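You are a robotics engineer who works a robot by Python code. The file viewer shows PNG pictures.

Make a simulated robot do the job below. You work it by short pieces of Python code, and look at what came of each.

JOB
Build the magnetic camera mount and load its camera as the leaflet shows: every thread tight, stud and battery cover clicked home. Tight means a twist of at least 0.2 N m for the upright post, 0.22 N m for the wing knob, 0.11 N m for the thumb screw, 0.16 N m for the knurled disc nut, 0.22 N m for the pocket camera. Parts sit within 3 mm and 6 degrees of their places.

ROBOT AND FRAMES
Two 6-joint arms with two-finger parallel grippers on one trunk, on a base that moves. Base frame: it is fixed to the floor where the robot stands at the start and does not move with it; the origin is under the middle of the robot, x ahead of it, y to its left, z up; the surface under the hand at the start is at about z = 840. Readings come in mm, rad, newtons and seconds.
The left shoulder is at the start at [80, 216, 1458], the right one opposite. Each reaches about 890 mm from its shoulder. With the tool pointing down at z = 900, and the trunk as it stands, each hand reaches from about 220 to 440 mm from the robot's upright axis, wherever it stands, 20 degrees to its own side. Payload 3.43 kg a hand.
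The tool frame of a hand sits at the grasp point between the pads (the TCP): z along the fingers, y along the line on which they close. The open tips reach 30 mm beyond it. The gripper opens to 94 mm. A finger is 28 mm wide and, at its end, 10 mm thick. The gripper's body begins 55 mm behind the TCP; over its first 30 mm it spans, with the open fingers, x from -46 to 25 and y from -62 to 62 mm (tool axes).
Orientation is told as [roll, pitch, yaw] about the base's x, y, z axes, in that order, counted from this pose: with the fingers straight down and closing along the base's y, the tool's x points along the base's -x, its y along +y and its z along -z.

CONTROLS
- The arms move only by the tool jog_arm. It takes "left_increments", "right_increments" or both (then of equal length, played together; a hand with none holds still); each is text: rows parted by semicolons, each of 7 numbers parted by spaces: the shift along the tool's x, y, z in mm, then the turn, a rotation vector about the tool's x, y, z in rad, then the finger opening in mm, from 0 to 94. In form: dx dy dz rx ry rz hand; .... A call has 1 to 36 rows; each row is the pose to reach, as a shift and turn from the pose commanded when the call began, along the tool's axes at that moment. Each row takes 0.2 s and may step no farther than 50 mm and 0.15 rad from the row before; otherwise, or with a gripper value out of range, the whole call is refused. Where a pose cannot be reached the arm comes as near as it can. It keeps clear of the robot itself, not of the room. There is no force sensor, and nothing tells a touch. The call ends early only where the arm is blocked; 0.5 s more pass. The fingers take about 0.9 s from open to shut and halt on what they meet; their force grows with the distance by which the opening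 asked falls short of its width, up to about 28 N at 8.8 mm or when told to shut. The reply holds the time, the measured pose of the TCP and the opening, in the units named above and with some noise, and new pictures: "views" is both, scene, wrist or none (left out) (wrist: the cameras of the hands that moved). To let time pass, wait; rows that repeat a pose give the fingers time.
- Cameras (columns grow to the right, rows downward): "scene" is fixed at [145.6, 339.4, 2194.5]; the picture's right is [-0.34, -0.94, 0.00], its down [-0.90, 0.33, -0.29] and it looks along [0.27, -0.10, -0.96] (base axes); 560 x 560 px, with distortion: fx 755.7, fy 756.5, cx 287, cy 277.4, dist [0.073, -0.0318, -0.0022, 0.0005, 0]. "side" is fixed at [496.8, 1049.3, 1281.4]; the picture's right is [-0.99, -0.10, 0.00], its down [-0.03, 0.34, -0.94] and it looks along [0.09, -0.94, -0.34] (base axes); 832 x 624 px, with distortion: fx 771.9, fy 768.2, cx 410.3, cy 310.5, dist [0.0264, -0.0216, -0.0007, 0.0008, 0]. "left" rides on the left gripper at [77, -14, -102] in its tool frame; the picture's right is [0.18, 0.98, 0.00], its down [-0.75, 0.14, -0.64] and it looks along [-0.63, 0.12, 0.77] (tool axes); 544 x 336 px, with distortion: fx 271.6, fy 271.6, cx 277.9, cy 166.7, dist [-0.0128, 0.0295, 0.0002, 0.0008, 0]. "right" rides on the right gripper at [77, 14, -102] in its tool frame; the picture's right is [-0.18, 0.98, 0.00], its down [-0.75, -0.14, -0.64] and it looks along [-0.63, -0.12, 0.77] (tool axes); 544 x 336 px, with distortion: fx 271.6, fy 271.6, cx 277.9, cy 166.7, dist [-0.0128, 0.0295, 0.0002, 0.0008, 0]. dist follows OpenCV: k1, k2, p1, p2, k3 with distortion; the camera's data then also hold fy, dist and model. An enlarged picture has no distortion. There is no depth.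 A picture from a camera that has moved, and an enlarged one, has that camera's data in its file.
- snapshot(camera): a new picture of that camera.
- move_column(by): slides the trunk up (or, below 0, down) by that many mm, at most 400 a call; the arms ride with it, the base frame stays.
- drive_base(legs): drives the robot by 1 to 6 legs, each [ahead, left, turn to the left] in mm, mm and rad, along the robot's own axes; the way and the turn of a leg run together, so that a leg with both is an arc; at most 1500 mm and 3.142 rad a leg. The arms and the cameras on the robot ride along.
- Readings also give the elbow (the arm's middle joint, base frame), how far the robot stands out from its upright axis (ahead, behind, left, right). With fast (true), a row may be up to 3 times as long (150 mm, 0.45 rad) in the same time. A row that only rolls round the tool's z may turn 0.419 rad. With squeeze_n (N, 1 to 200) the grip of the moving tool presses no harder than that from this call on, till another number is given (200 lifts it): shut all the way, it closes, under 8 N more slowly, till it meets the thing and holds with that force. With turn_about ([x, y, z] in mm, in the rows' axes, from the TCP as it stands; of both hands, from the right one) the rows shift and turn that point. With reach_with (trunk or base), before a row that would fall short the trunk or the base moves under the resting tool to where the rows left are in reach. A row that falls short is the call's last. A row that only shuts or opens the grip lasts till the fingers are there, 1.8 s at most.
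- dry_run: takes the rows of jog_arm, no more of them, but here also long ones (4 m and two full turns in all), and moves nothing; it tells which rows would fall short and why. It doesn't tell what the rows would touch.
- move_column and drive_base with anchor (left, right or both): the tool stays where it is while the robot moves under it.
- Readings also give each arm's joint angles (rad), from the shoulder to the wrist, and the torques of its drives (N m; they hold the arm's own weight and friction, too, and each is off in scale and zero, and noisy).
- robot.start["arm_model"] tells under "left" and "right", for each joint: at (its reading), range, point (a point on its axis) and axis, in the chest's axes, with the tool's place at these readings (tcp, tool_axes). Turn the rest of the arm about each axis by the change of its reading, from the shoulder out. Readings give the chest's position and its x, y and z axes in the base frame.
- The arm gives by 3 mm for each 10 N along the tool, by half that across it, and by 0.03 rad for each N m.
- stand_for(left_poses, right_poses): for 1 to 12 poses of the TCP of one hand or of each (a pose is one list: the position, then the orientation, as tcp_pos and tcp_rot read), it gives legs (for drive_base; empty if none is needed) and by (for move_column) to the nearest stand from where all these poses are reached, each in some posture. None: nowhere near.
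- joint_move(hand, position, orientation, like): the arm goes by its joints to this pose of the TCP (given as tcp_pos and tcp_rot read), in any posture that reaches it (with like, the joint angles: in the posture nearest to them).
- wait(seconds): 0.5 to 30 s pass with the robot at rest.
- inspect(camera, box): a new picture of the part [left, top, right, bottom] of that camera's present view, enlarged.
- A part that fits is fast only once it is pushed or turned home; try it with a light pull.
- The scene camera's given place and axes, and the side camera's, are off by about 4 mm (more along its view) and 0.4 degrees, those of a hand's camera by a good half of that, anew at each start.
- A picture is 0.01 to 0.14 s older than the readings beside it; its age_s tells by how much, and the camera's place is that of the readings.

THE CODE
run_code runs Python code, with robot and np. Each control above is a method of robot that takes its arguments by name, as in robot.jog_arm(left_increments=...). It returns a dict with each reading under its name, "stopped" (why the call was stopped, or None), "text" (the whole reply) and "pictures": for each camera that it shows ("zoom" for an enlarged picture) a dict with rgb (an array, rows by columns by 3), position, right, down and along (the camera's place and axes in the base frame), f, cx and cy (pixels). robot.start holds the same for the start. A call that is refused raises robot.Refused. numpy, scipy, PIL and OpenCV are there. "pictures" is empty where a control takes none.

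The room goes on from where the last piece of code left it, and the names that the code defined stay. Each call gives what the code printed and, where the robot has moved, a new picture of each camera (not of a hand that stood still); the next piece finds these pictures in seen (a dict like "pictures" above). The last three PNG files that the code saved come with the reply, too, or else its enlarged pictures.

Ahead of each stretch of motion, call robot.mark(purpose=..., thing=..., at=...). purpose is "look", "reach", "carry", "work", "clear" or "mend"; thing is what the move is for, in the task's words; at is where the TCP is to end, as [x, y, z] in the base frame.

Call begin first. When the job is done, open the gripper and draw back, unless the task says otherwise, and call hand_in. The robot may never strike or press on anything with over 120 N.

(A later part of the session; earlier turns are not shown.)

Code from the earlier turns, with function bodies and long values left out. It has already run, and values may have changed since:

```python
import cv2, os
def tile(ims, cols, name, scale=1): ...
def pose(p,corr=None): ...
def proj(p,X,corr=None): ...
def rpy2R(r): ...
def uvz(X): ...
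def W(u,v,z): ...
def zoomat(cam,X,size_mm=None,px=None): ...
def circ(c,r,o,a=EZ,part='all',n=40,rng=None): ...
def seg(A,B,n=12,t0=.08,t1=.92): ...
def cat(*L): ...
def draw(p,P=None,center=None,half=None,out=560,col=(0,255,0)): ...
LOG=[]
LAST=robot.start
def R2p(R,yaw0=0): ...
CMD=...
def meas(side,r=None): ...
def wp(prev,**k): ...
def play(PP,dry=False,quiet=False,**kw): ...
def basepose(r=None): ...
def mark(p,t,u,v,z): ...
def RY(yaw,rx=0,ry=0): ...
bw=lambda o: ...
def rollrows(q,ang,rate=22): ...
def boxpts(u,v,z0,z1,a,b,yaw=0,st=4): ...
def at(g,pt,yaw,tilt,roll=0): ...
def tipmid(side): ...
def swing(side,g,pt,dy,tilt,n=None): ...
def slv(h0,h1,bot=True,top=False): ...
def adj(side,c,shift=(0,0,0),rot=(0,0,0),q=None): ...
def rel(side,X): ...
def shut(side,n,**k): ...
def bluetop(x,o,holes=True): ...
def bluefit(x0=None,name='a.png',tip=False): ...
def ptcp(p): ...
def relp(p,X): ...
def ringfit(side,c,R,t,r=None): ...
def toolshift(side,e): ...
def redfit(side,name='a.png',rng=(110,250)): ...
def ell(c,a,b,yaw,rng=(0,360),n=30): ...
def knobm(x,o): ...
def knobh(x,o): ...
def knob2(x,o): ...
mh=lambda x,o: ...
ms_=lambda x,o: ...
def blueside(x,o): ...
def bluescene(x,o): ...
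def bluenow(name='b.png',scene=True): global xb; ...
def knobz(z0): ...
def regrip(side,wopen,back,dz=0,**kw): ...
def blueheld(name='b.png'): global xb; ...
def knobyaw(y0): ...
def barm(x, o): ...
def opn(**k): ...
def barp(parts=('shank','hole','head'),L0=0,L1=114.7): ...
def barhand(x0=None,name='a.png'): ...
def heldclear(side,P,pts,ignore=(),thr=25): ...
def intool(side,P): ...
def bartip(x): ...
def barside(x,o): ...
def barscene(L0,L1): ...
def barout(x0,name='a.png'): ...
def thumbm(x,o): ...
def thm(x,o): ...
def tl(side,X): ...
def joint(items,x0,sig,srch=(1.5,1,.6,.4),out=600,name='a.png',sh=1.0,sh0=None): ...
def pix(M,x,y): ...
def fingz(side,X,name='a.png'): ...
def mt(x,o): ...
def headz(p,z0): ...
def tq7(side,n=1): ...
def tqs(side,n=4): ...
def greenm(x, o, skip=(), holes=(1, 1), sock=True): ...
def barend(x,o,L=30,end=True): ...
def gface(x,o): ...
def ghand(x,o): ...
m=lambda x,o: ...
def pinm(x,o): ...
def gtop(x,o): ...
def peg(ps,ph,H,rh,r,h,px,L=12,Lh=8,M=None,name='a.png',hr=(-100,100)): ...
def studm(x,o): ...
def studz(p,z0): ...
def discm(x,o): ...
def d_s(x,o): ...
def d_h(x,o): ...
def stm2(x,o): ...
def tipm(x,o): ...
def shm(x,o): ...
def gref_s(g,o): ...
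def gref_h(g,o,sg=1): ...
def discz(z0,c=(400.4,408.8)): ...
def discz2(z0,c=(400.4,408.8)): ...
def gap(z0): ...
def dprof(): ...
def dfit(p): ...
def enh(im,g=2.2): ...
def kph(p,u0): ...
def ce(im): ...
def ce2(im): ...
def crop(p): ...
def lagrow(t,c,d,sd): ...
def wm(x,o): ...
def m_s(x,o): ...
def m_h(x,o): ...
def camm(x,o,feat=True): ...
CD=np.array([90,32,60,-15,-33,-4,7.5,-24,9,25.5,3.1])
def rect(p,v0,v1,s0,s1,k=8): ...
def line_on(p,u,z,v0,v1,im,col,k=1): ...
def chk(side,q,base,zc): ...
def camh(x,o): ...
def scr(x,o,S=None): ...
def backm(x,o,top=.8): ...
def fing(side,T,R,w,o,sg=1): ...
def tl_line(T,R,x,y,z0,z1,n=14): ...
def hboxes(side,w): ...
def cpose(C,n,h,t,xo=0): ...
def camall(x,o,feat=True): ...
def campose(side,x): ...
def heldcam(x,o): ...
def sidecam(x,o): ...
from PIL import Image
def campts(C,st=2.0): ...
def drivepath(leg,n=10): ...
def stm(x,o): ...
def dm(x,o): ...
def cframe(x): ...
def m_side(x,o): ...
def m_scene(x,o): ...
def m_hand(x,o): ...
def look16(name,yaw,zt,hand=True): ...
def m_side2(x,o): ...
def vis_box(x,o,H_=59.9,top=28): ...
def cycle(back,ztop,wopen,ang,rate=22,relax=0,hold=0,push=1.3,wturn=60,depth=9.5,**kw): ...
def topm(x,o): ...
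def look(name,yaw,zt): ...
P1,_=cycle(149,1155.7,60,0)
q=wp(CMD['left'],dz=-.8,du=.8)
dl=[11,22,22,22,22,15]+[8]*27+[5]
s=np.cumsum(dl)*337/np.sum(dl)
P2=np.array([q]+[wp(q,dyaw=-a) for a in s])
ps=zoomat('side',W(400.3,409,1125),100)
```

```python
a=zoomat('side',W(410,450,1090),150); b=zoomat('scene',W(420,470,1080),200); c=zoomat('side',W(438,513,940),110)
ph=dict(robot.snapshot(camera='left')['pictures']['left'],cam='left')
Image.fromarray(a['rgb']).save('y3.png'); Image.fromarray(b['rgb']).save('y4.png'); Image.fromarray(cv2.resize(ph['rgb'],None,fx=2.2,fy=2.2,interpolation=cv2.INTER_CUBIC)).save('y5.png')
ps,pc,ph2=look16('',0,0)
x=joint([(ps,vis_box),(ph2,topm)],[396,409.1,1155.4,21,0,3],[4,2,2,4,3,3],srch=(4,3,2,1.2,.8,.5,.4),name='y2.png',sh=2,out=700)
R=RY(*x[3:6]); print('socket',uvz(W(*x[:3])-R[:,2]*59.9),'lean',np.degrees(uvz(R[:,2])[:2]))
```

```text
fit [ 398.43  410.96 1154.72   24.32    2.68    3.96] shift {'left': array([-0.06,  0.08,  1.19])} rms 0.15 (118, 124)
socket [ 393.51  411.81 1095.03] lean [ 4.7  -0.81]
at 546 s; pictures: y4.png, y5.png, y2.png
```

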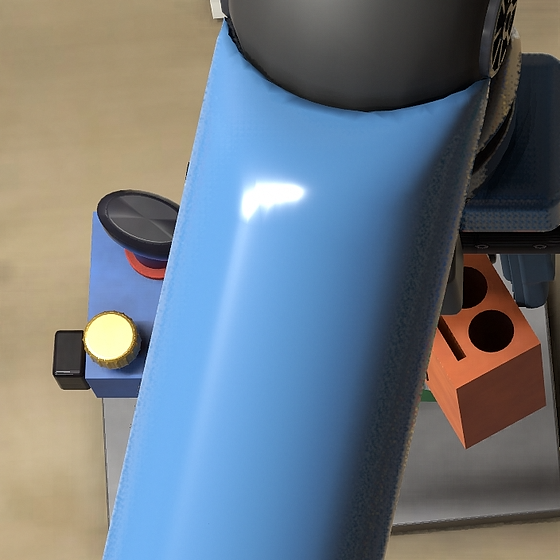

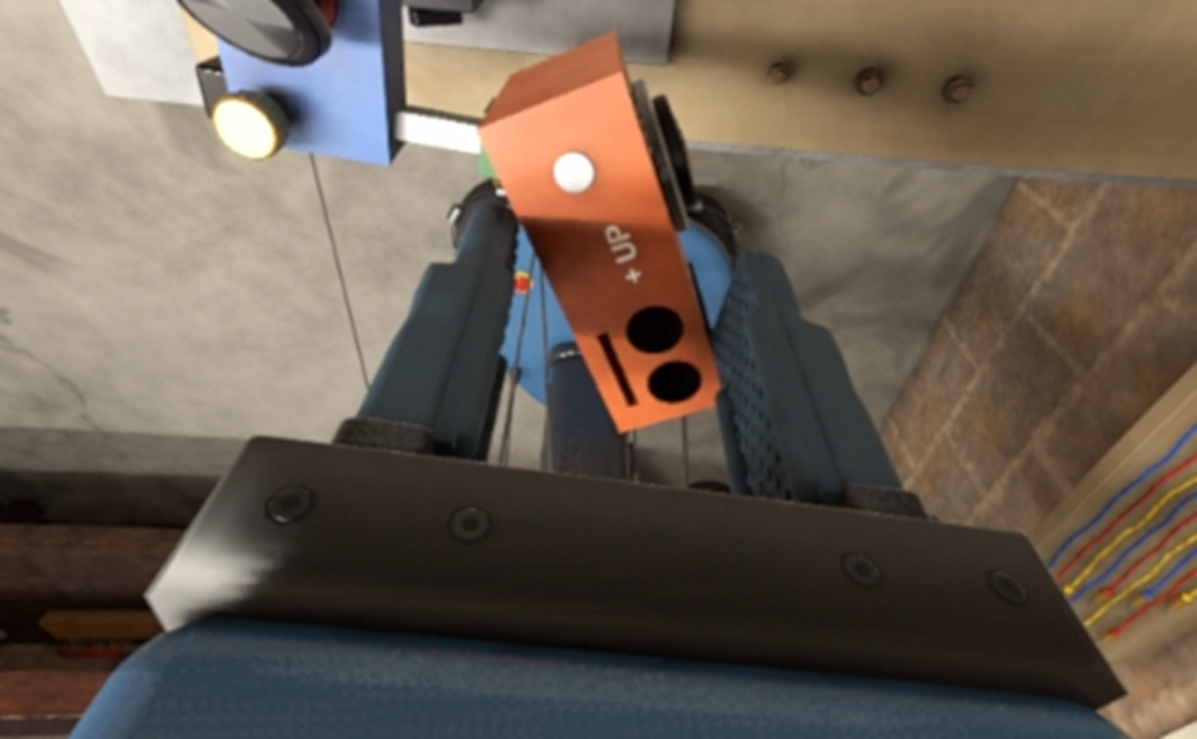

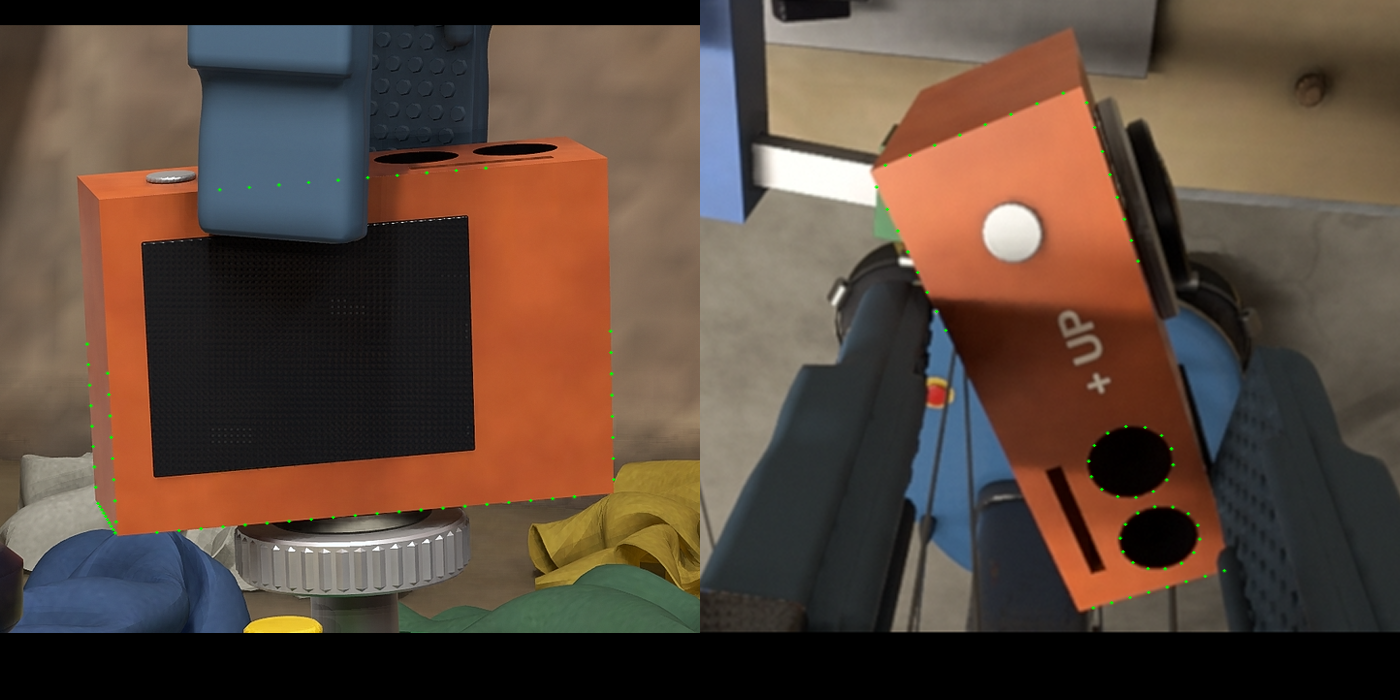

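View y3.png

```text
The path y3.png is not an absolute path, it should start with `/`. Maybe you meant /y3.png?
```

```python
import os
print(os.getcwd())
a2=zoomat('side',W(400,440,1070),60); a3=zoomat('side',W(430,515,1075),75)
tile([a['rgb'],a2['rgb']],2,'y6.png'); tile([a3['rgb'],c['rgb']],2,'y7.png')
for t,cm,rr in LOG[-6:]: print(t,rr['left_width'],rr['left_joint torques'])
```

```text
/workdir/runs/start0
517.3 31.2 [-0.45, 21.25, -0.7, 7.24, -0.03, -0.04, 0.07]
521.2 31.2 [0.2, 19.96, -0.59, 6.98, 0.18, 0.09, -0.09]
527.2 31.2 [-0.59, 21.56, -0.66, 7.19, 0.07, -0.08, 0.02]
531.2 31.2 [0.08, 21.09, -0.98, 7.26, 0.0, -0.02, -0.08]
538.9 31.8 [-0.47, 20.76, -0.71, 7.63, 0.13, -0.19, -0.02]
546.3 52.8 [-3.09, 23.13, -0.93, 8.03, 0.35, 1.5, -0.53]
at 546 s; pictures: y6.png, y7.png
```

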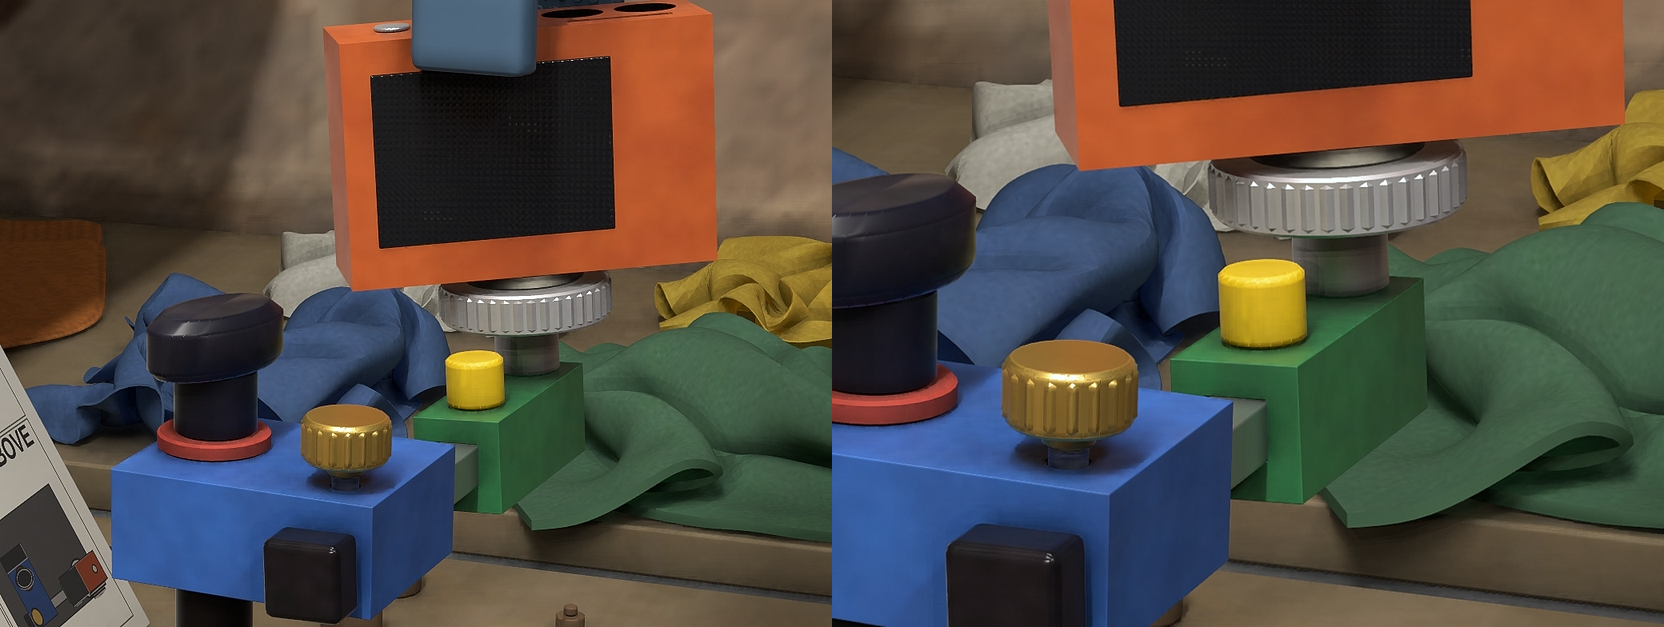

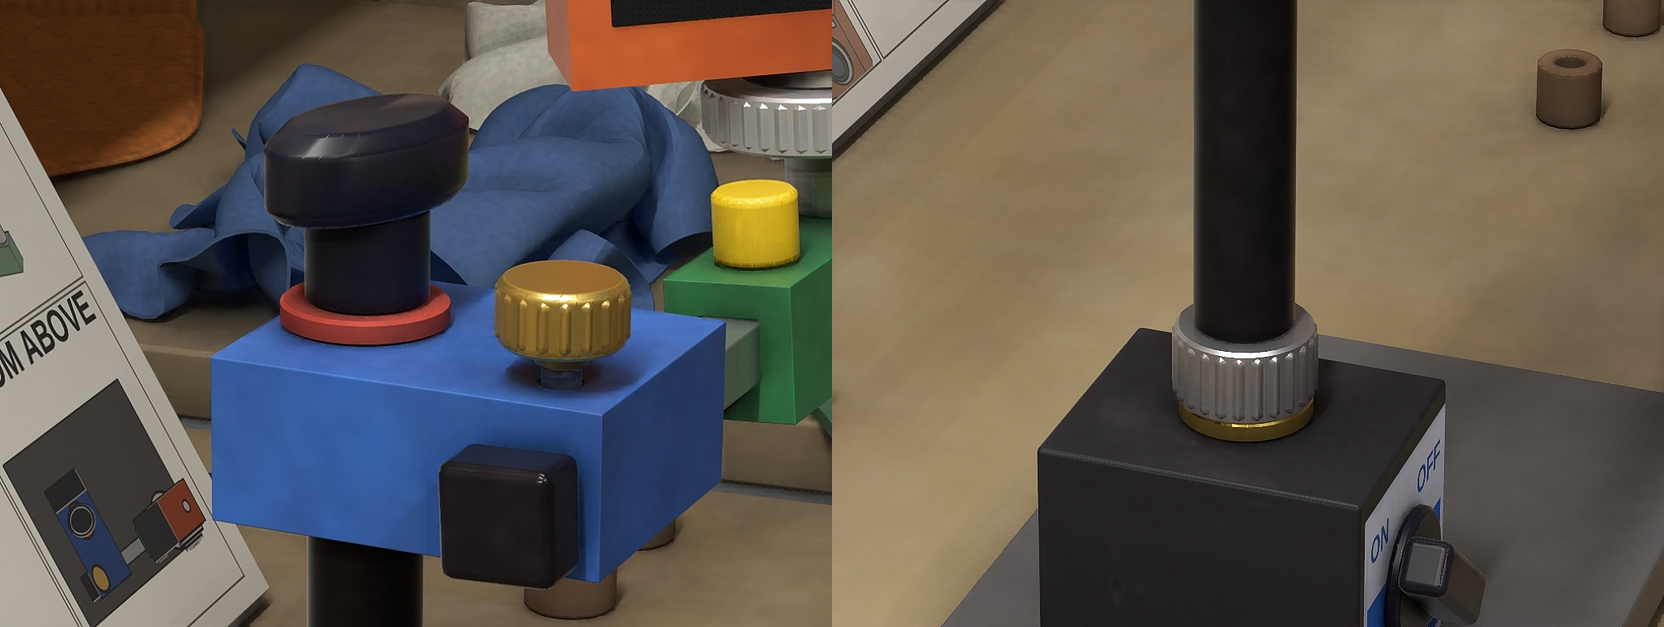

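```python
mark('clear','pocket camera',400,409,1191)
q=wp(CMD['left'],w=72); q2=wp(q,z=1191.5)
r=play({'left':np.array([q,q2,q2])})
ps,pc,ph2=look16('',0,0)
x=joint([(ps,vis_box),(ph2,topm)],[397,410,1155.4,24,1,2],[4,2,2,4,3,3],srch=(4,3,2,1.2,.8,.5,.4),name='z1.png',sh=2,out=700)
R=RY(*x[3:6]); print('socket',uvz(W(*x[:3])-R[:,2]*59.9),'lean',np.degrees(uvz(R[:,2])[:2]))
a=zoomat('side',W(410,450,1090),150); a2=zoomat('side',W(400,440,1070),60)
tile([a['rgb'],a2['rgb']],2,'z2.png')
```

```text
t=547.6 left at [ 401.1   408.26 1191.7  -188.     -0.23   -0.11   71.9 ] err [ 2.2   1.76  0.2  -0.   -0.23 -0.11] zc 1501.8 j6,7 [-1.957, -2.937] tq [0.18, 22.11, -0.47, 7.42, 0.04, 0.01, -0.03]
Traceback (most recent call last):
  File "code105", line 11, in joint
    x=fit(it,[*x0]+s0,[*sig]+[sh]*3*len(hc),srch)
  File "code9", line 60, in fit
    x=least_squares(ff,x,x_scale=sig,diff_step=None).x
      ~~~~~~~~~~~~~^^^^^^^^^^^^^^^^^^^^^^^^^^^^^^^^^
  File "code9", line 59, in ff
    r=f(y); r=np.sign(r)*np.sqrt(np.log1p(r*r)); return np.concatenate([r,(y-x0)/sig])
  File "code9", line 56, in f
    r=[((proj(p,m(y,pose(p)[0])[0])-e[0])*e[1]).sum(1)/e[3]*e[2]/(.15 if sr<.7 else .3*sr) for (p,m),e in zip(items,E)]
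         ~~~~~~~~~~~~~~~~~~~~~~~~~~^~~~~
ValueError: operands could not be broadcast together with shapes (46,2) (64,2)
at 548 s; pictures: scene, left, side, 1091_zoom.png, 1092_zoom.png, 1094_zoom.png
```

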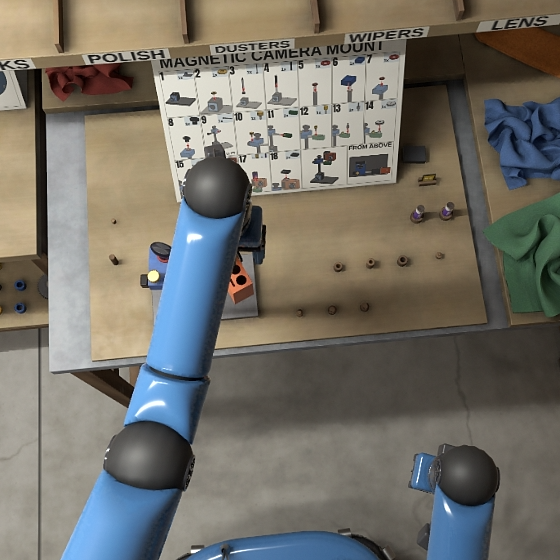

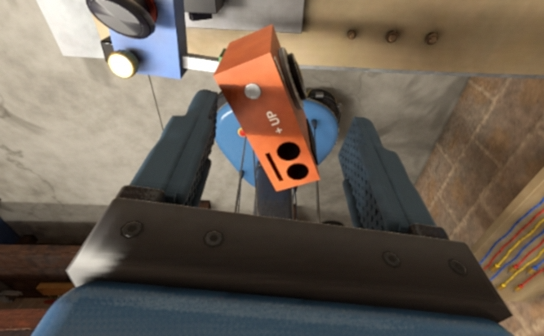

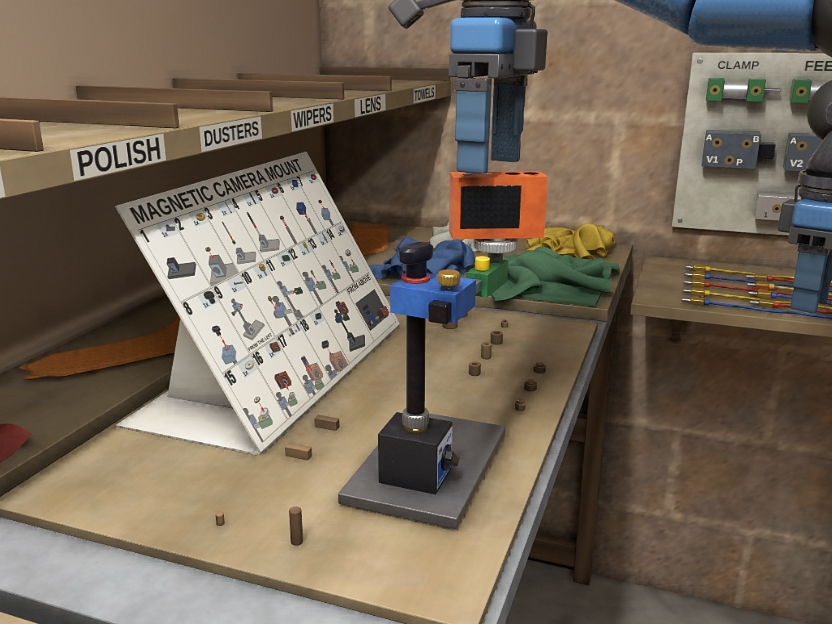

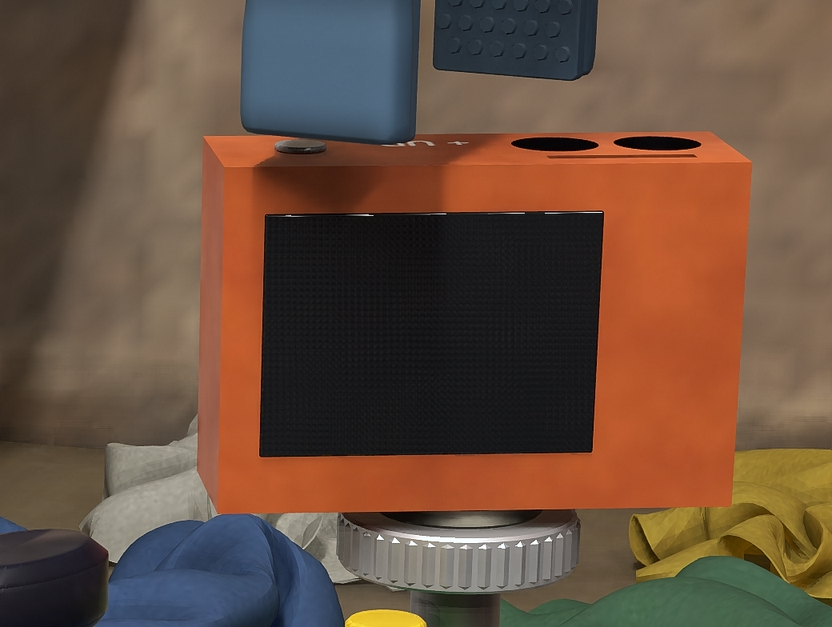

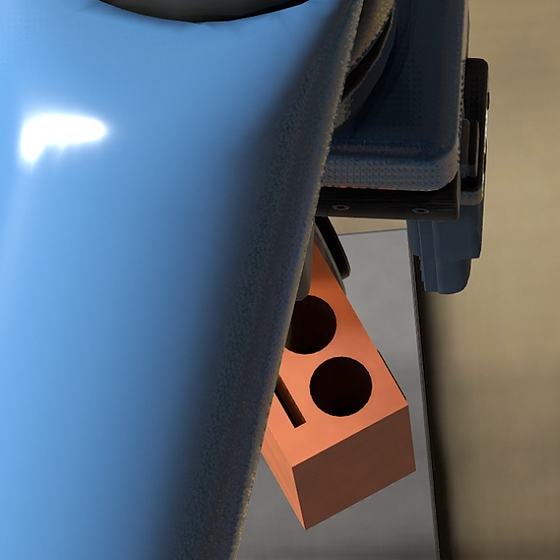

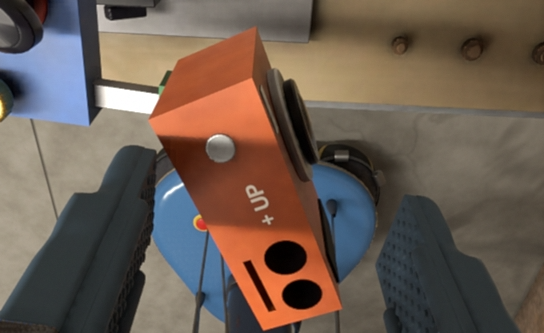

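```python
def boxm(x0,top=2):
    R=RY(*x0[3:6]); cache={}
    def m(x,o):
        key=tuple(np.round(o,-2))
        e=(o-W(*x0[:3]))@R; sx=np.sign(e[0]); sy=np.sign(e[1]); K=cframe(x); H_=59.9; L=[]
        if abs(e[1])>60: L+=[seg(K(-45,sy*16,H_),K(45,sy*16,H_),20),seg(K(-sx*45,sy*16,top),K(-sx*45,sy*16,H_),8),seg(K(-45,sy*16,0),K(45,sy*16,0),14)]
        if abs(e[0])>50: L+=[seg(K(sx*45,16,H_),K(sx*45,-16,H_),10),seg(K(sx*45,-sy*16,top),K(sx*45,-sy*16,H_),8)]
        L+=[seg(K(sx*45,sy*16,top),K(sx*45,sy*16,H_),8)]
        return cat(*L)
    return m
def m_sc2(x,o):
    K=cframe(x); R=RY(*x[3:6]); c=W(*x[:3]); H_=59.9
    return cat(seg(K(-45,16,0),K(-45,-16,0),8),seg(K(-45,16,H_),K(-45,-16,H_),8),seg(K(-45,-16,0),K(-5,-16,0),10),seg(K(-45,-16,0),K(-45,-16,H_),6),seg(K(-45,16,0),K(-45,16,H_),6),circ(c+R[:,0]*CD[4]+R[:,1]*CD[5],CD[6],o,R[:,2],n=14))
x0=[392,411.5,1155.4,24,0,0]
x=joint([(ps,boxm(x0)),(pc,m_sc2),(ph2,topm)],x0,[4,3,2,4,2,2],srch=(4,3,2,1.2,.8,.5,.4),name='z1.png',sh=2,out=600)
R=RY(*x[3:6]); print('socket',uvz(W(*x[:3])-R[:,2]*59.9),'lean',np.degrees(uvz(R[:,2])[:2])); print(campose('left',x))
a=zoomat('side',W(410,450,1090),150); a2=zoomat('side',W(400,440,1070),60); c2=zoomat('side',W(438,513,940),110); b2=zoomat('scene',W(420,520,1080),100)
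tile([a['rgb'],a2['rgb'],c2['rgb'],b2['rgb']],2,'z2.png')
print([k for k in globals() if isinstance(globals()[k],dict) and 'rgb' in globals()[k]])
```

```text
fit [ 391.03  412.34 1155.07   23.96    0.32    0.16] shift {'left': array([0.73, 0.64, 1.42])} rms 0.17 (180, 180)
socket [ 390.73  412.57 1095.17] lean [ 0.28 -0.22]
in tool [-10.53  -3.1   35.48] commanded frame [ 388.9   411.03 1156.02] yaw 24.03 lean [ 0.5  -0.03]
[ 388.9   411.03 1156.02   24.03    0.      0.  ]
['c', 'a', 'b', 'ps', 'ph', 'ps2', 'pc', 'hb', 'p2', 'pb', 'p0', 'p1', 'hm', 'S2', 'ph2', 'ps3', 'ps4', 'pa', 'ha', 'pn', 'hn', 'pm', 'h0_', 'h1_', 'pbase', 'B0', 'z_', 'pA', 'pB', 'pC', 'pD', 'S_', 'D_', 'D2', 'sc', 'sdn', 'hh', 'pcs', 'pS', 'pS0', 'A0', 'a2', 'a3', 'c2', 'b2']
at 548 s; pictures: z1.png, z2.png
```

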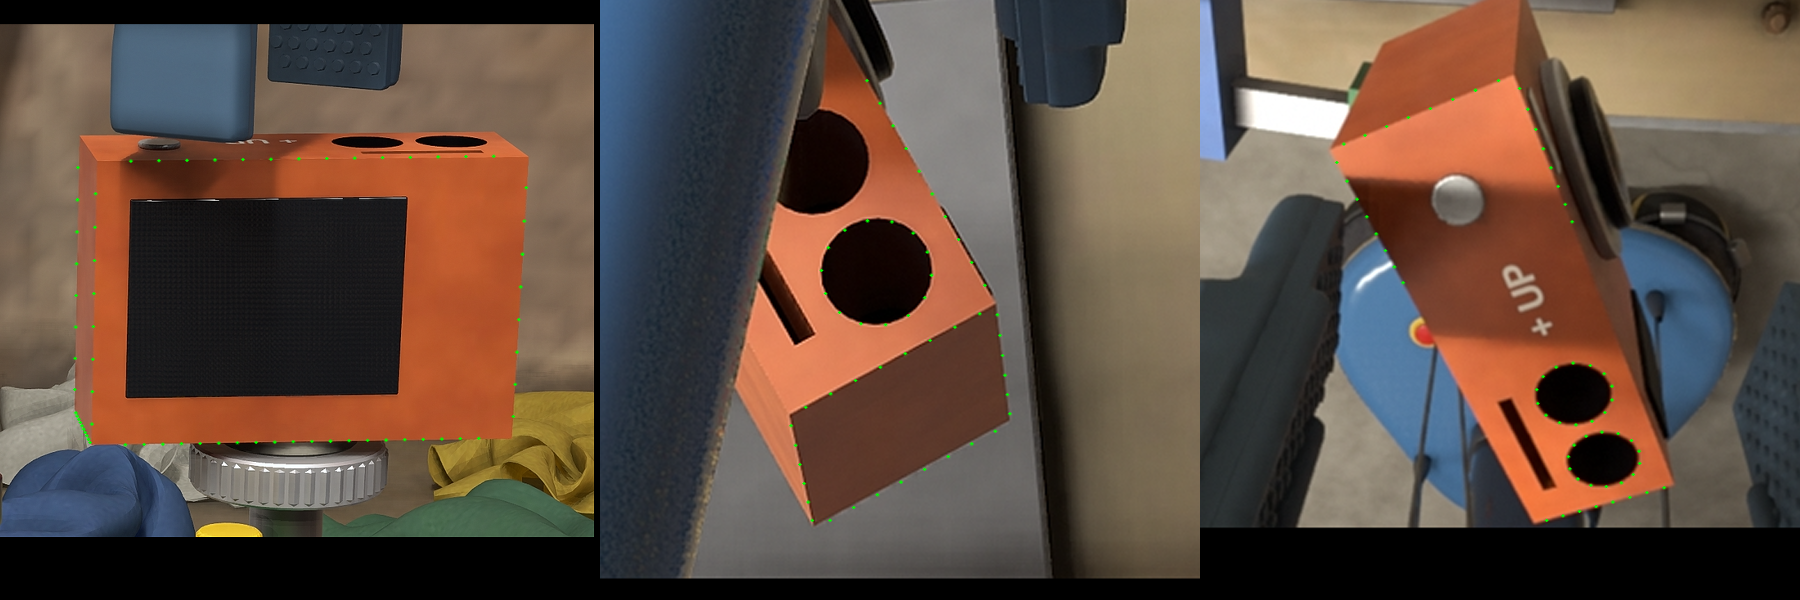

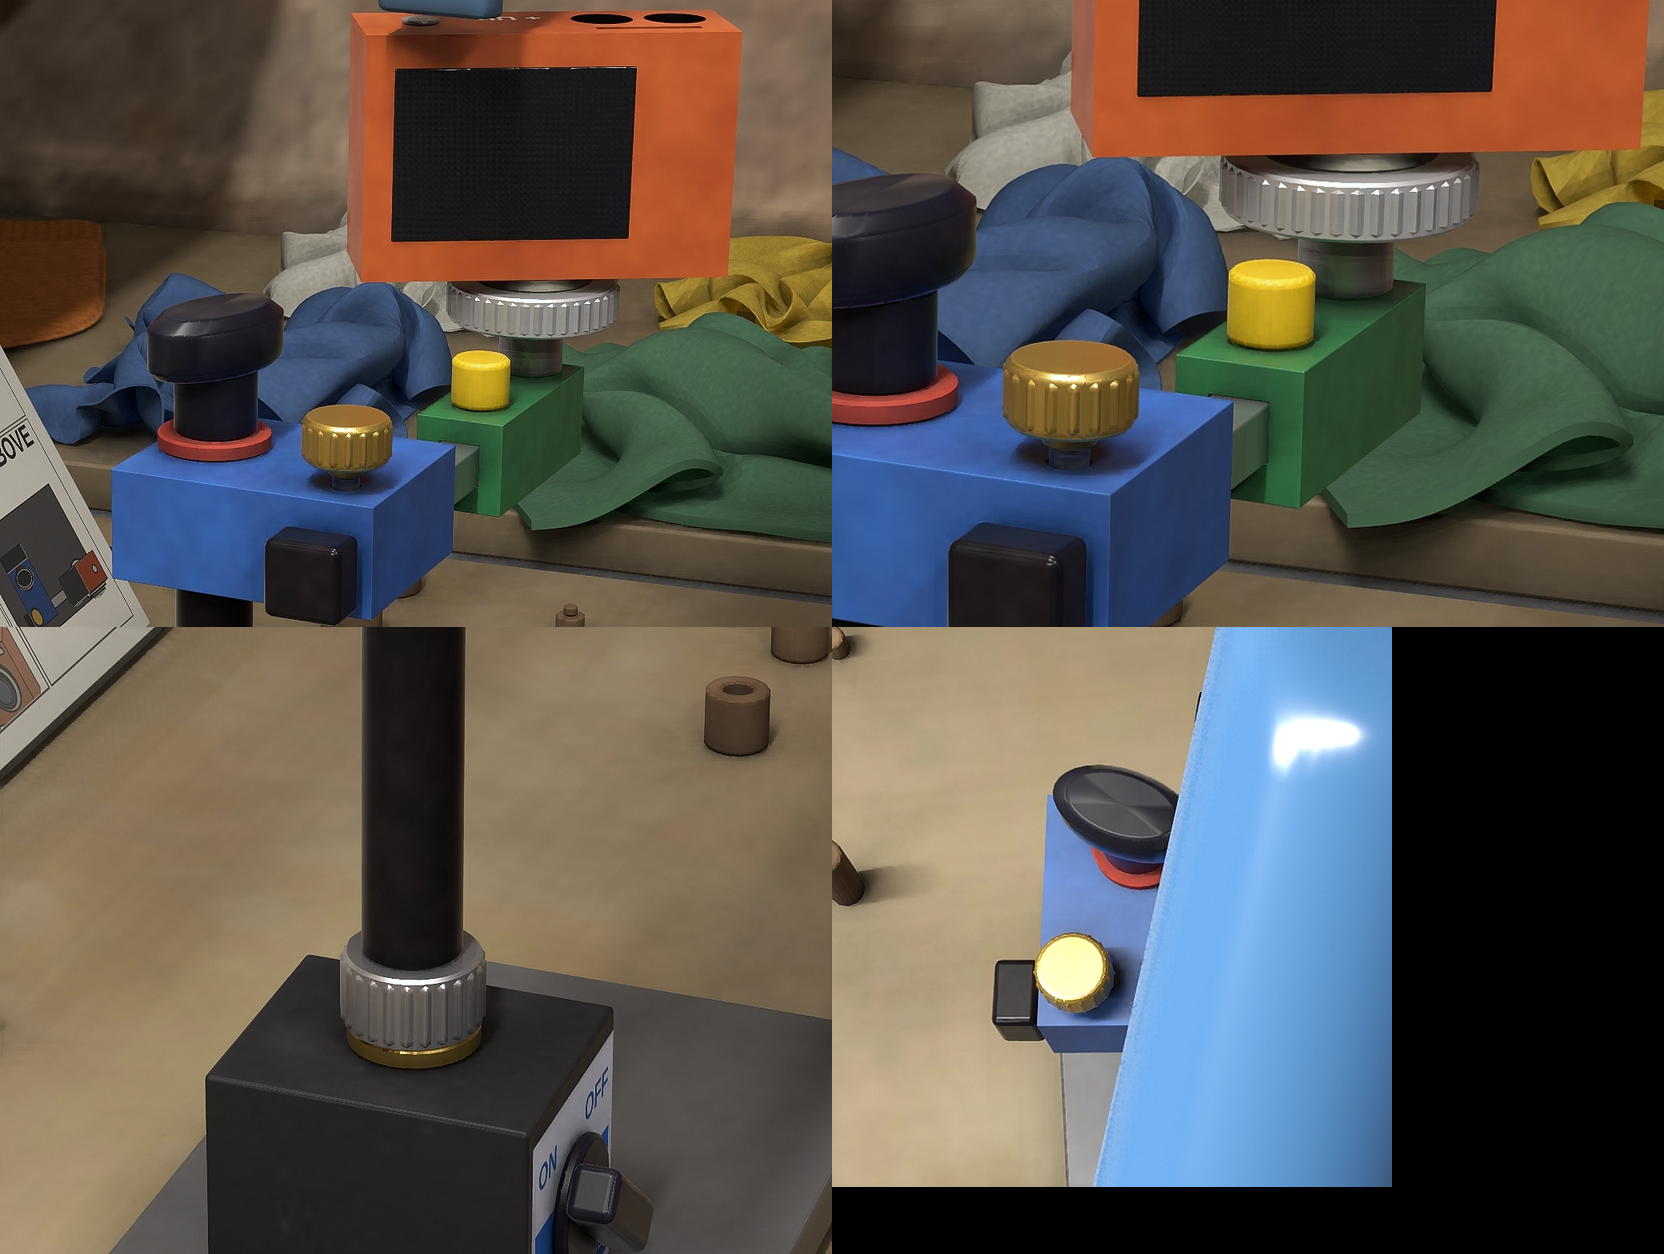

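```python
import glob
fs=sorted(glob.glob('*'),key=os.path.getmtime); print(len(fs),fs[-60:])
for k in [k for k in globals() if isinstance(globals()[k],dict) and 'rgb' in globals()[k]]:
    p=globals()[k]
    if 'cam' not in p: continue
    try:
        qs=[proj(p,np.array([W(438.45,512.75,z)]))[0] for z in(935,1100)]; H_,W_=p['rgb'].shape[:2]
        print(k,p['cam'],round(p['f']),[bool(0<q[0]<W_ and 0<q[1]<H_) for q in qs])
    except Exception as e: print(k,e)
```

```text
47 ['now.json', 'printed.txt', 'sc.png', 'sd.png', 'c.png', 'b.png', 's3.png', 's2.png', 's1.png', 'a.png', 't1.png', 't2.png', 't3.png', 't4.png', 'u1.png', 'u2.png', 'u3.png', 'v1.png', 'v2.png', 'v3.png', 'v4.png', 'v5.png', 'v6.png', 'w1.png', 'w2.png', 'w3.png', 'w4.png', 'w5.png', 'w6.png', 'w7.png', 'w8.png', 'x1.png', 'x2.png', 'x3.png', 'x4.png', 'x5.png', 'x6.png', 'y1.png', 'y3.png', 'y4.png', 'y5.png', 'y2.png', 'y6.png', 'y7.png', 'z1.png', 'pics', 'z2.png']
c side 4239 [True, False]
a side 3096 [False, True]
b scene 3283 [True, True]
ps side 4346 [False, True]
ph left 272 [False, True]
ps2 side 4637 [False, False]
pc scene 4497 [False, False]
hb right 857 [False, False]
p2 side 4635 [False, False]
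pb side 4635 [False, False]
p0 side 4635 [False, False]
p1 side 4635 [False, False]
hm right 1612 [False, False]
S2 scene 3793 [False, False]
ph2 left 493 [False, False]
ps3 side 4637 [False, False]
ps4 side 4633 [False, True]
pa side 4635 [False, False]
ha right 845 [False, False]
pn side 4635 [False, False]
hn right 1612 [False, False]
pm side 4635 [False, False]
h0_ right 895 [False, False]
h1_ right 896 [False, False]
pbase scene 1328 [True, True]
B0 scene 4536 [False, False]
z_ scene 4564 [False, False]
pA scene 4544 [False, False]
pB side 4214 [False, False]
pC scene 4544 [False, False]
pD scene 4544 [False, False]
S_ scene 4376 [False, False]
D_ side 3220 [False, False]
D2 side 2683 [False, False]
sc scene 3930 [False, False]
sdn side 1929 [False, False]
hh right 438 [False, False]
pcs side 4495 [False, False]
pS side 3648 [False, False]
pS0 side 3711 [False, False]
A0 side 4634 [False, False]
a2 side 4634 [False, True]
a3 side 4634 [False, True]
c2 side 4239 [True, False]
b2 scene 4544 [True, True]
at 548 s; pictures: none, as the robot has not moved
```

```python
fs=sorted(glob.glob('pics/*')); print(len(fs),fs[-40:])
im=Image.open(fs[-1]); print(im.size,im.info)
```

```text
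2416 ['pics/982_left.json', 'pics/982_left.png', 'pics/983_zoom.json', 'pics/983_zoom.png', 'pics/984_zoom.json', 'pics/984_zoom.png', 'pics/986_left.json', 'pics/986_left.png', 'pics/986_right.json', 'pics/986_right.png', 'pics/986_scene.json', 'pics/986_scene.png', 'pics/986_side.json', 'pics/986_side.png', 'pics/989_left.json', 'pics/989_left.png', 'pics/990_zoom.json', 'pics/990_zoom.png', 'pics/991_zoom.json', 'pics/991_zoom.png', 'pics/992_left.json', 'pics/992_left.png', 'pics/992_right.json', 'pics/992_right.png', 'pics/992_scene.json', 'pics/992_scene.png', 'pics/992_side.json', 'pics/992_side.png', 'pics/993_left.json', 'pics/993_left.png', 'pics/994_zoom.json', 'pics/994_zoom.png', 'pics/995_zoom.json', 'pics/995_zoom.png', 'pics/996_left.json', 'pics/996_left.png', 'pics/997_zoom.json', 'pics/997_zoom.png', 'pics/998_left.json', 'pics/998_left.png']
(544, 336) {}
at 548 s; pictures: none, as the robot has not moved
```

```python
import json,re
js=sorted(glob.glob('pics/*_zoom.json'),key=lambda s:int(re.findall(r'(\d+)_',s)[0]))
print(json.load(open(js[-1])))
def loadp(j):
    d=json.load(open(j)); d['rgb']=np.array(Image.open(j[:-5]+'.png').convert('RGB'))
    pos=np.array(d['position'])
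    d['cam']='scene' if pos[2]>2000 else ('side' if pos[1]>1000 and abs(pos[2]-1281)<10 else 'left'); return d
res=[]
for j in js:
    n=int(re.findall(r'(\d+)_',j)[0])
    if n<350: continue
    d=json.load(open(j)); pos=np.array(d['position'])
    if not(pos[2]>2000 or (pos[1]>1000 and abs(pos[2]-1281)<10)): continue
    p=loadp(j); qs=[proj(p,np.array([W(438.45,512.75,z)]))[0] for z in(935,1100)]; H_,W_=p['rgb'].shape[:2]
    v=[bool(20<q[0]<W_-20 and 20<q[1]<H_-20) for q in qs]
    if (p['cam']=='side' and v[0]) or (p['cam']=='scene' and v[1]): res.append((n,p['cam'],round(p['f']),v))
print(res)
```

```text
{'position': [145.6, 339.4, 2194.5], 'right': [-0.345, -0.9386, 0.0], 'down': [-0.8986, 0.3303, -0.289], 'along': [0.2712, -0.0997, -0.9573], 'f': 4544.1, 'cx': 1041.2, 'cy': 350.8, 'age_s': 0.128}
[(371, 'scene', 4544, [True, True]), (434, 'scene', 4548, [True, True]), (447, 'scene', 4544, [True, True]), (453, 'scene', 4544, [True, True]), (464, 'scene', 4544, [True, True]), (473, 'scene', 4544, [True, True]), (484, 'scene', 4544, [True, True]), (496, 'scene', 4544, [True, True]), (498, 'scene', 4544, [False, True]), (500, 'scene', 4544, [False, True]), (508, 'scene', 4544, [True, True]), (509, 'side', 4318, [True, False]), (510, 'scene', 4536, [True, True]), (532, 'scene', 4552, [False, True]), (539, 'scene', 4548, [True, True]), (544, 'scene', 4544, [True, True]), (549, 'scene', 4544, [True, True]), (555, 'scene', 4544, [True, True]), (565, 'scene', 4548, [True, True]), (666, 'scene', 4540, [True, True]), (763, 'side', 4633, [True, False]), (767, 'side', 4633, [True, False]), (1081, 'scene', 3283, [True, True]), (1082, 'side', 4239, [True, False]), (1098, 'side', 4239, [True, False]), (1099, 'scene', 4544, [True, True])]
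at 548 s; pictures: none, as the robot has not moved
```

```python
PP_={n:loadp('pics/%d_zoom.json'%n) for n in(509,763,767,1082,1098,565,666,1099)}
from scipy.ndimage import map_coordinates
def unroll(p,r,z0,z1,cu=438.45,cv=512.75):
    o=pose(p)[0]; C=W(cu,cv,0); ph=np.arctan2(o[1]-C[1],o[0]-C[0]); a=np.radians(np.arange(-75,75,.2)); zs=np.arange(z1,z0,-.15)
    P=np.stack([C[0]+r*np.cos(ph+a)[None]+0*zs[:,None],C[1]+r*np.sin(ph+a)[None]+0*zs[:,None],zs[:,None]+0*a[None]],-1).reshape(-1,3)
    q=proj(p,P); return np.stack([map_coordinates(p['rgb'][...,k].astype(float),[q[:,1],q[:,0]],order=3) for k in range(3)],-1).reshape(len(zs),len(a),3).clip(0,255).astype(np.uint8)
ims=[unroll(PP_[n],12,918,942) for n in(509,763,767,1082,1098)]
tile(ims,1,'z3.png')
ims=[draw(PP_[n],None,W(425,515,1090),190,560) for n in(565,666,1099)]
tile(ims,3,'z4.png')
```

```text
at 548 s; pictures: z3.png, z4.png
```

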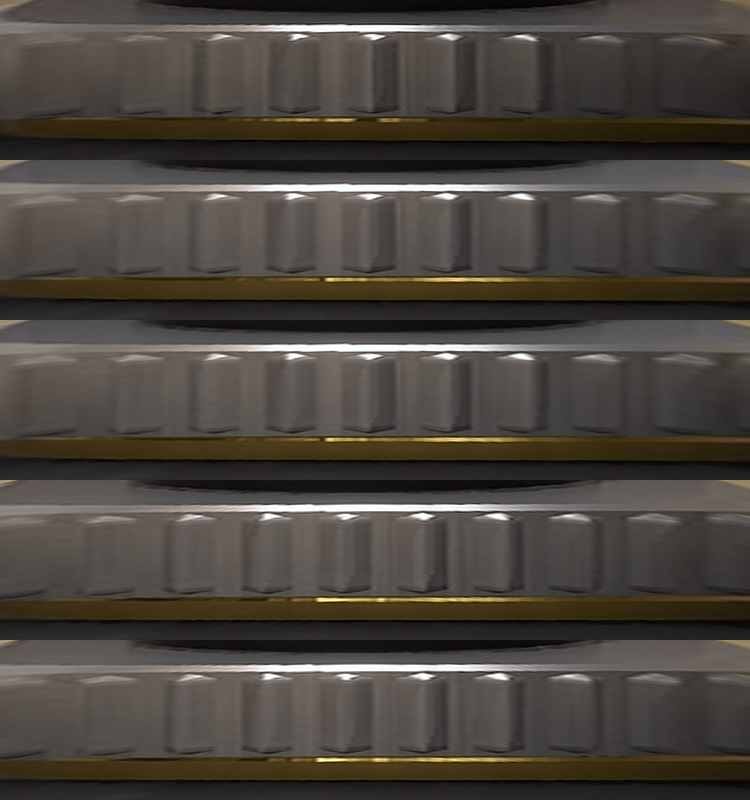

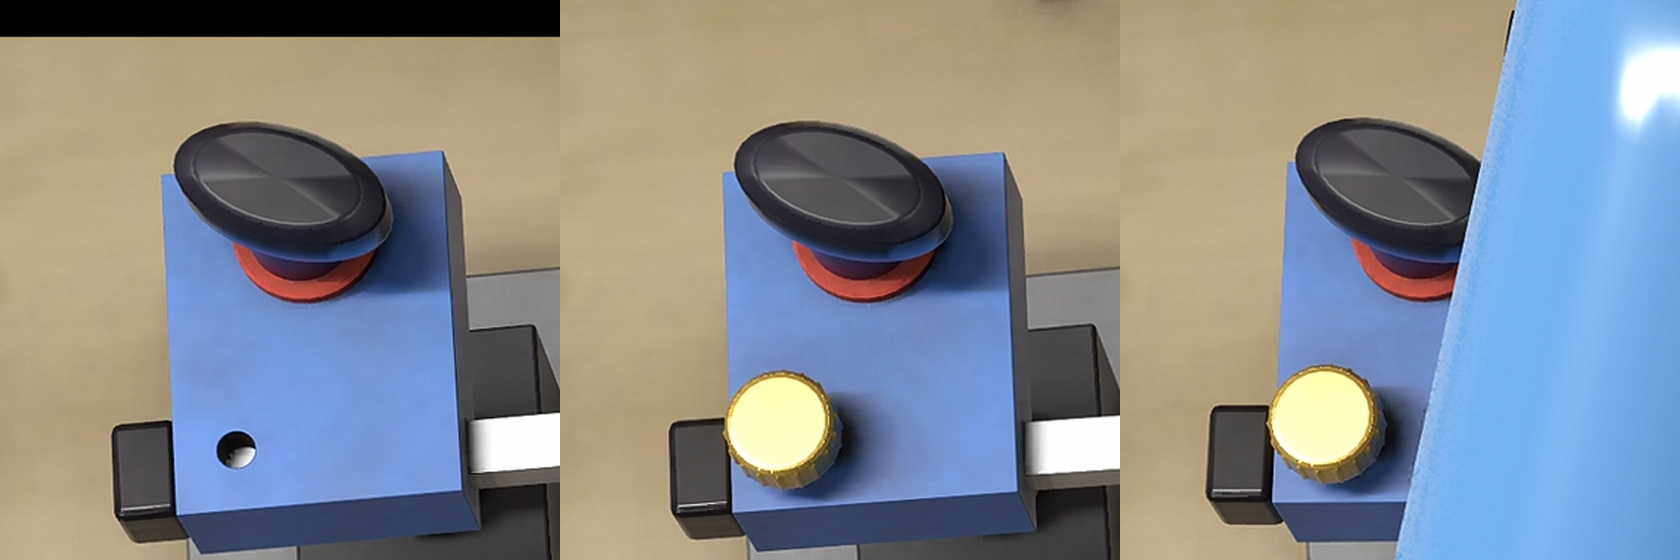

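```python
for i,(t,cm,rr) in enumerate(LOG):
    for sd in('left','right'):
        tq=rr[sd+'_joint torques'][6]
        near=any(abs(LOG[j][2][sd+'_joint torques'][6])>.13 for j in range(max(0,i-2),min(len(LOG),i+2)))
        if near:
            y=R2p(rpy2R(rr[sd+'_tcp_rot']),cm[sd][3])[0]
            print(i,t,sd,cm[sd].round(1),'lag %.2f'%(y-cm[sd][3]),'w',rr[sd+'_width'],'tq7',tq)
```

```text
24 72.1 left [ 438.6  513.8 1057.   129.     0.     0.     0. ] lag 0.20 w 11.4 tq7 0.0
25 74.1 left [ 438.6  513.8 1056.5   -1.     0.     0.     0. ] lag 0.19 w 11.4 tq7 -0.16
26 74.8 left [ 438.6  513.8 1056.5   -9.     0.     0.     0. ] lag 0.17 w 11.5 tq7 -0.1
27 79.4 left [421.9 516.8 952.7 -12.   50.    0.   42. ] lag 0.02 w 41.5 tq7 -0.04
28 80.6 left [421.9 516.8 952.7 -12.   50.    0.    0. ] lag 0.02 w 25.3 tq7 -0.08
29 81.6 left [422.6 519.1 952.7 -20.   50.    0.    0. ] lag 0.75 w 25.2 tq7 -0.24
30 82.4 left [423.5 521.2 952.7 -28.   50.    0.    0. ] lag 0.32 w 25.4 tq7 -0.13
31 83.3 left [424.8 523.2 952.7 -36.   50.    0.    0. ] lag -0.10 w 25.4 tq7 -0.05
78 221.5 left [ 439.5  512.  1112.3  130.     0.     0.     0. ] lag 0.06 w 26.7 tq7 0.0
79 224.8 left [ 439.5  512.  1111.7  -40.     0.     0.     0. ] lag 0.06 w 35.3 tq7 -0.16
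80 227.8 left [ 439.5  512.  1111.7 -112.5    0.     0.     0. ] lag -0.03 w 19.4 tq7 -0.06
81 229.1 left [ 439.5  512.  1111.7 -119.5    0.     0.     0. ] lag 0.78 w 20.0 tq7 -0.23
81 229.1 right [ 379.9  513.4 1064.5    0.    65.     0.     0. ] lag -0.35 w 50.0 tq7 -0.09
82 230.0 left [ 439.5  512.  1111.7 -126.5    0.     0.     0. ] lag 0.73 w 20.9 tq7 -0.4
82 230.0 right [ 379.9  513.4 1064.5    0.    65.     0.     0. ] lag -0.58 w 50.0 tq7 -0.18
83 230.5 left [ 439.5  512.  1111.7 -126.5    0.     0.     0. ] lag 0.62 w 20.9 tq7 -0.38
83 230.5 right [ 379.9  513.4 1064.5    0.    65.     0.     0. ] lag -0.52 w 50.0 tq7 -0.19
84 231.9 left [ 439.5  512.  1111.7 -126.5    0.     0.    44. ] lag 0.10 w 43.6 tq7 -0.03
84 231.9 right [ 379.9  513.4 1064.5    0.    65.     0.    68. ] lag 0.11 w 68.0 tq7 0.05
85 235.8 left [ 577.9  537.6 1102.7  -90.    20.     0.    34. ] lag -0.19 w 33.7 tq7 0.0
85 235.8 right [ 235.  250. 1045.  -20.    0.    0.   36.] lag -0.06 w 36.2 tq7 0.09
120 321.6 right [ 401.7  527.7 1111.5  -56.3    0.     0.     0. ] lag 0.03 w 17.8 tq7 0.08
121 322.7 right [ 401.7  527.7 1111.5  -83.3    0.     0.     0. ] lag 0.10 w 17.4 tq7 0.23
122 323.5 right [ 401.7  527.7 1111.5  -83.3    0.     0.    25. ] lag 0.05 w 25.1 tq7 0.07
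123 329.2 right [418.5 320.  918.   98.2   0.    0.   42. ] lag 0.17 w 41.2 tq7 0.08
161 430.1 right [ 402.2  410.1 1114.6   57.     0.     0.     0. ] lag 0.18 w 41.2 tq7 0.09
162 432.5 right [ 402.2  410.1 1114.   -58.     0.     0.     0. ] lag 0.19 w 41.1 tq7 0.17
163 433.7 right [ 402.2  410.1 1114.   -80.5    0.     0.     0. ] lag 0.17 w 42.1 tq7 0.13
164 434.3 right [ 402.2  410.1 1114.   -84.8    0.     0.     0. ] lag 0.34 w 42.1 tq7 0.17
165 434.8 right [ 402.2  410.1 1114.   -84.8    0.     0.     0. ] lag 0.06 w 42.1 tq7 0.06
166 435.3 right [ 402.2  410.1 1114.   -84.8    0.     0.     0. ] lag 0.06 w 42.1 tq7 0.08
167 435.8 right [ 402.2  410.1 1114.   -84.8    0.     0.     0. ] lag 0.06 w 42.1 tq7 0.09
168 436.4 right [ 402.2  410.1 1114.   -88.8    0.     0.     0. ] lag 0.10 w 41.8 tq7 0.16
169 436.9 right [ 402.2  410.1 1114.   -92.8    0.     0.     0. ] lag 0.84 w 41.7 tq7 0.16
170 437.4 right [ 402.2  410.1 1114.   -96.8    0.     0.     0. ] lag 0.31 w 41.7 tq7 0.17
171 438.0 right [ 402.2  410.1 1114.  -100.8    0.     0.     0. ] lag 0.36 w 41.5 tq7 0.16
172 438.7 right [ 402.2  410.1 1114.  -104.8    0.     0.     0. ] lag 0.40 w 41.4 tq7 0.14
173 439.4 right [ 402.2  410.1 1114.  -108.8    0.     0.     0. ] lag 0.28 w 41.3 tq7 0.16
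174 440.4 right [ 402.2  410.1 1114.  -112.8    0.     0.     0. ] lag 0.27 w 41.1 tq7 0.15
175 441.0 right [ 402.2  410.1 1114.  -116.8    0.     0.     0. ] lag 0.43 w 41.1 tq7 0.15
176 441.7 right [ 402.2  410.1 1114.  -120.8    0.     0.     0. ] lag 0.48 w 41.1 tq7 0.15
177 442.5 right [ 402.2  410.1 1114.  -124.8    0.     0.     0. ] lag 0.35 w 41.1 tq7 0.14
178 443.2 right [ 402.2  410.1 1114.  -128.8    0.     0.     0. ] lag 0.51 w 41.1 tq7 0.16
179 443.9 right [ 402.2  410.1 1114.  -128.8    0.     0.     0. ] lag -0.06 w 41.1 tq7 0.1
180 444.6 right [ 402.2  410.1 1114.  -133.3    0.     0.     0. ] lag 0.54 w 41.1 tq7 0.15
181 446.9 right [ 402.2  410.1 1114.   -73.3    0.     0.     0. ] lag 0.13 w 41.2 tq7 0.09
182 447.8 right [ 402.2  410.1 1114.   -88.3    0.     0.     0. ] lag 0.18 w 42.1 tq7 0.15
183 448.7 right [ 402.2  410.1 1116.4  -88.3    0.     0.     0. ] lag 0.23 w 42.1 tq7 0.11
184 449.5 right [ 402.2  410.1 1114.4  -88.3    0.     0.    52. ] lag 0.18 w 52.0 tq7 0.09
214 538.9 left [ 398.1  406.5 1176.2  149.     0.     0.     0. ] lag 0.20 w 31.8 tq7 -0.02
215 546.3 left [ 398.9  406.5 1175.4 -188.     0.     0.     0. ] lag 1.49 w 52.8 tq7 -0.53
216 547.6 left [ 398.9  406.5 1191.5 -188.     0.     0.    72. ] lag -0.00 w 71.9 tq7 -0.03
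at 548 s; pictures: none, as the robot has not moved
```

```python
mark('mend','pocket camera',391,412.4,1168)
q0=CMD['left'].copy()
q1=wp(q0,u=388.9,v=411.0,z=1190,w=94)
P=[wp(q0,u=394,v=408.7,z=1191,w=86),q1]+rollrows(q1,-66-q1[3],22); P.append(P[-1]); P=np.array(P)
print([chk('left',q,basepose(),LAST['chest position'][2]) for q in P[:2]])
t=play({'left':P},dry=True)
assert 'every row' in t
r=play({'left':P},squeeze_n=200)
ps,pc,ph2=look16('',0,0)
def endm(x,o):
    K=cframe(x); R=RY(*x[3:6]); c=W(*x[:3]); H_=59.9
    return cat(seg(K(-45,16,H_),K(45,16,H_),16),seg(K(-45,16,0),K(-45,16,H_),6),seg(K(45,16,0),K(45,16,H_),6),seg(K(-30,-16,0),K(30,-16,0),12),seg(K(-45,16,0),K(-45,0,0),4),seg(K(45,16,0),K(45,0,0),4),
        circ(c+R[:,0]*CD[3]+R[:,1]*CD[5],CD[6],o,R[:,2],n=14),circ(c+R[:,0]*CD[4]+R[:,1]*CD[5],CD[6],o,R[:,2],n=14))
x0=[391,412.4,1155.1,24,0,0]
x=joint([(ps,boxm(x0,10)),(pc,m_sc2),(ph2,endm)],x0,[1,1,1,1,.5,.5],srch=(2,1.2,.8,.5,.4),name='z5.png',sh=2,out=600)
print(campose('left',x))
```

```text
[(0.028, 621), (0.012, 616)]
10 rows: every row is in reach
t=549.7 left at [ 390.03  411.9  1190.9   -65.78    0.06    0.17   93.9 ] err [1.13 0.9  0.9  0.22 0.06 0.17] zc 1501.8 j6,7 [-1.99, -0.806] tq [-0.3, 21.29, -0.68, 7.76, -0.01, 0.01, -0.04]
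fit [ 390.78  412.74 1155.14   24.59    0.28   -0.18] shift {'left': array([ 0.24, -1.12,  1.82])} rms 0.14 (175, 196)
in tool [ 0.4  -0.3  34.77] commanded frame [ 388.46  411.24 1155.23] yaw 24.46 lean [ 0.24 -0.24]
[ 388.46  411.24 1155.23   24.46    0.      0.  ]
at 550 s; pictures: scene, left, side, z5.png
```

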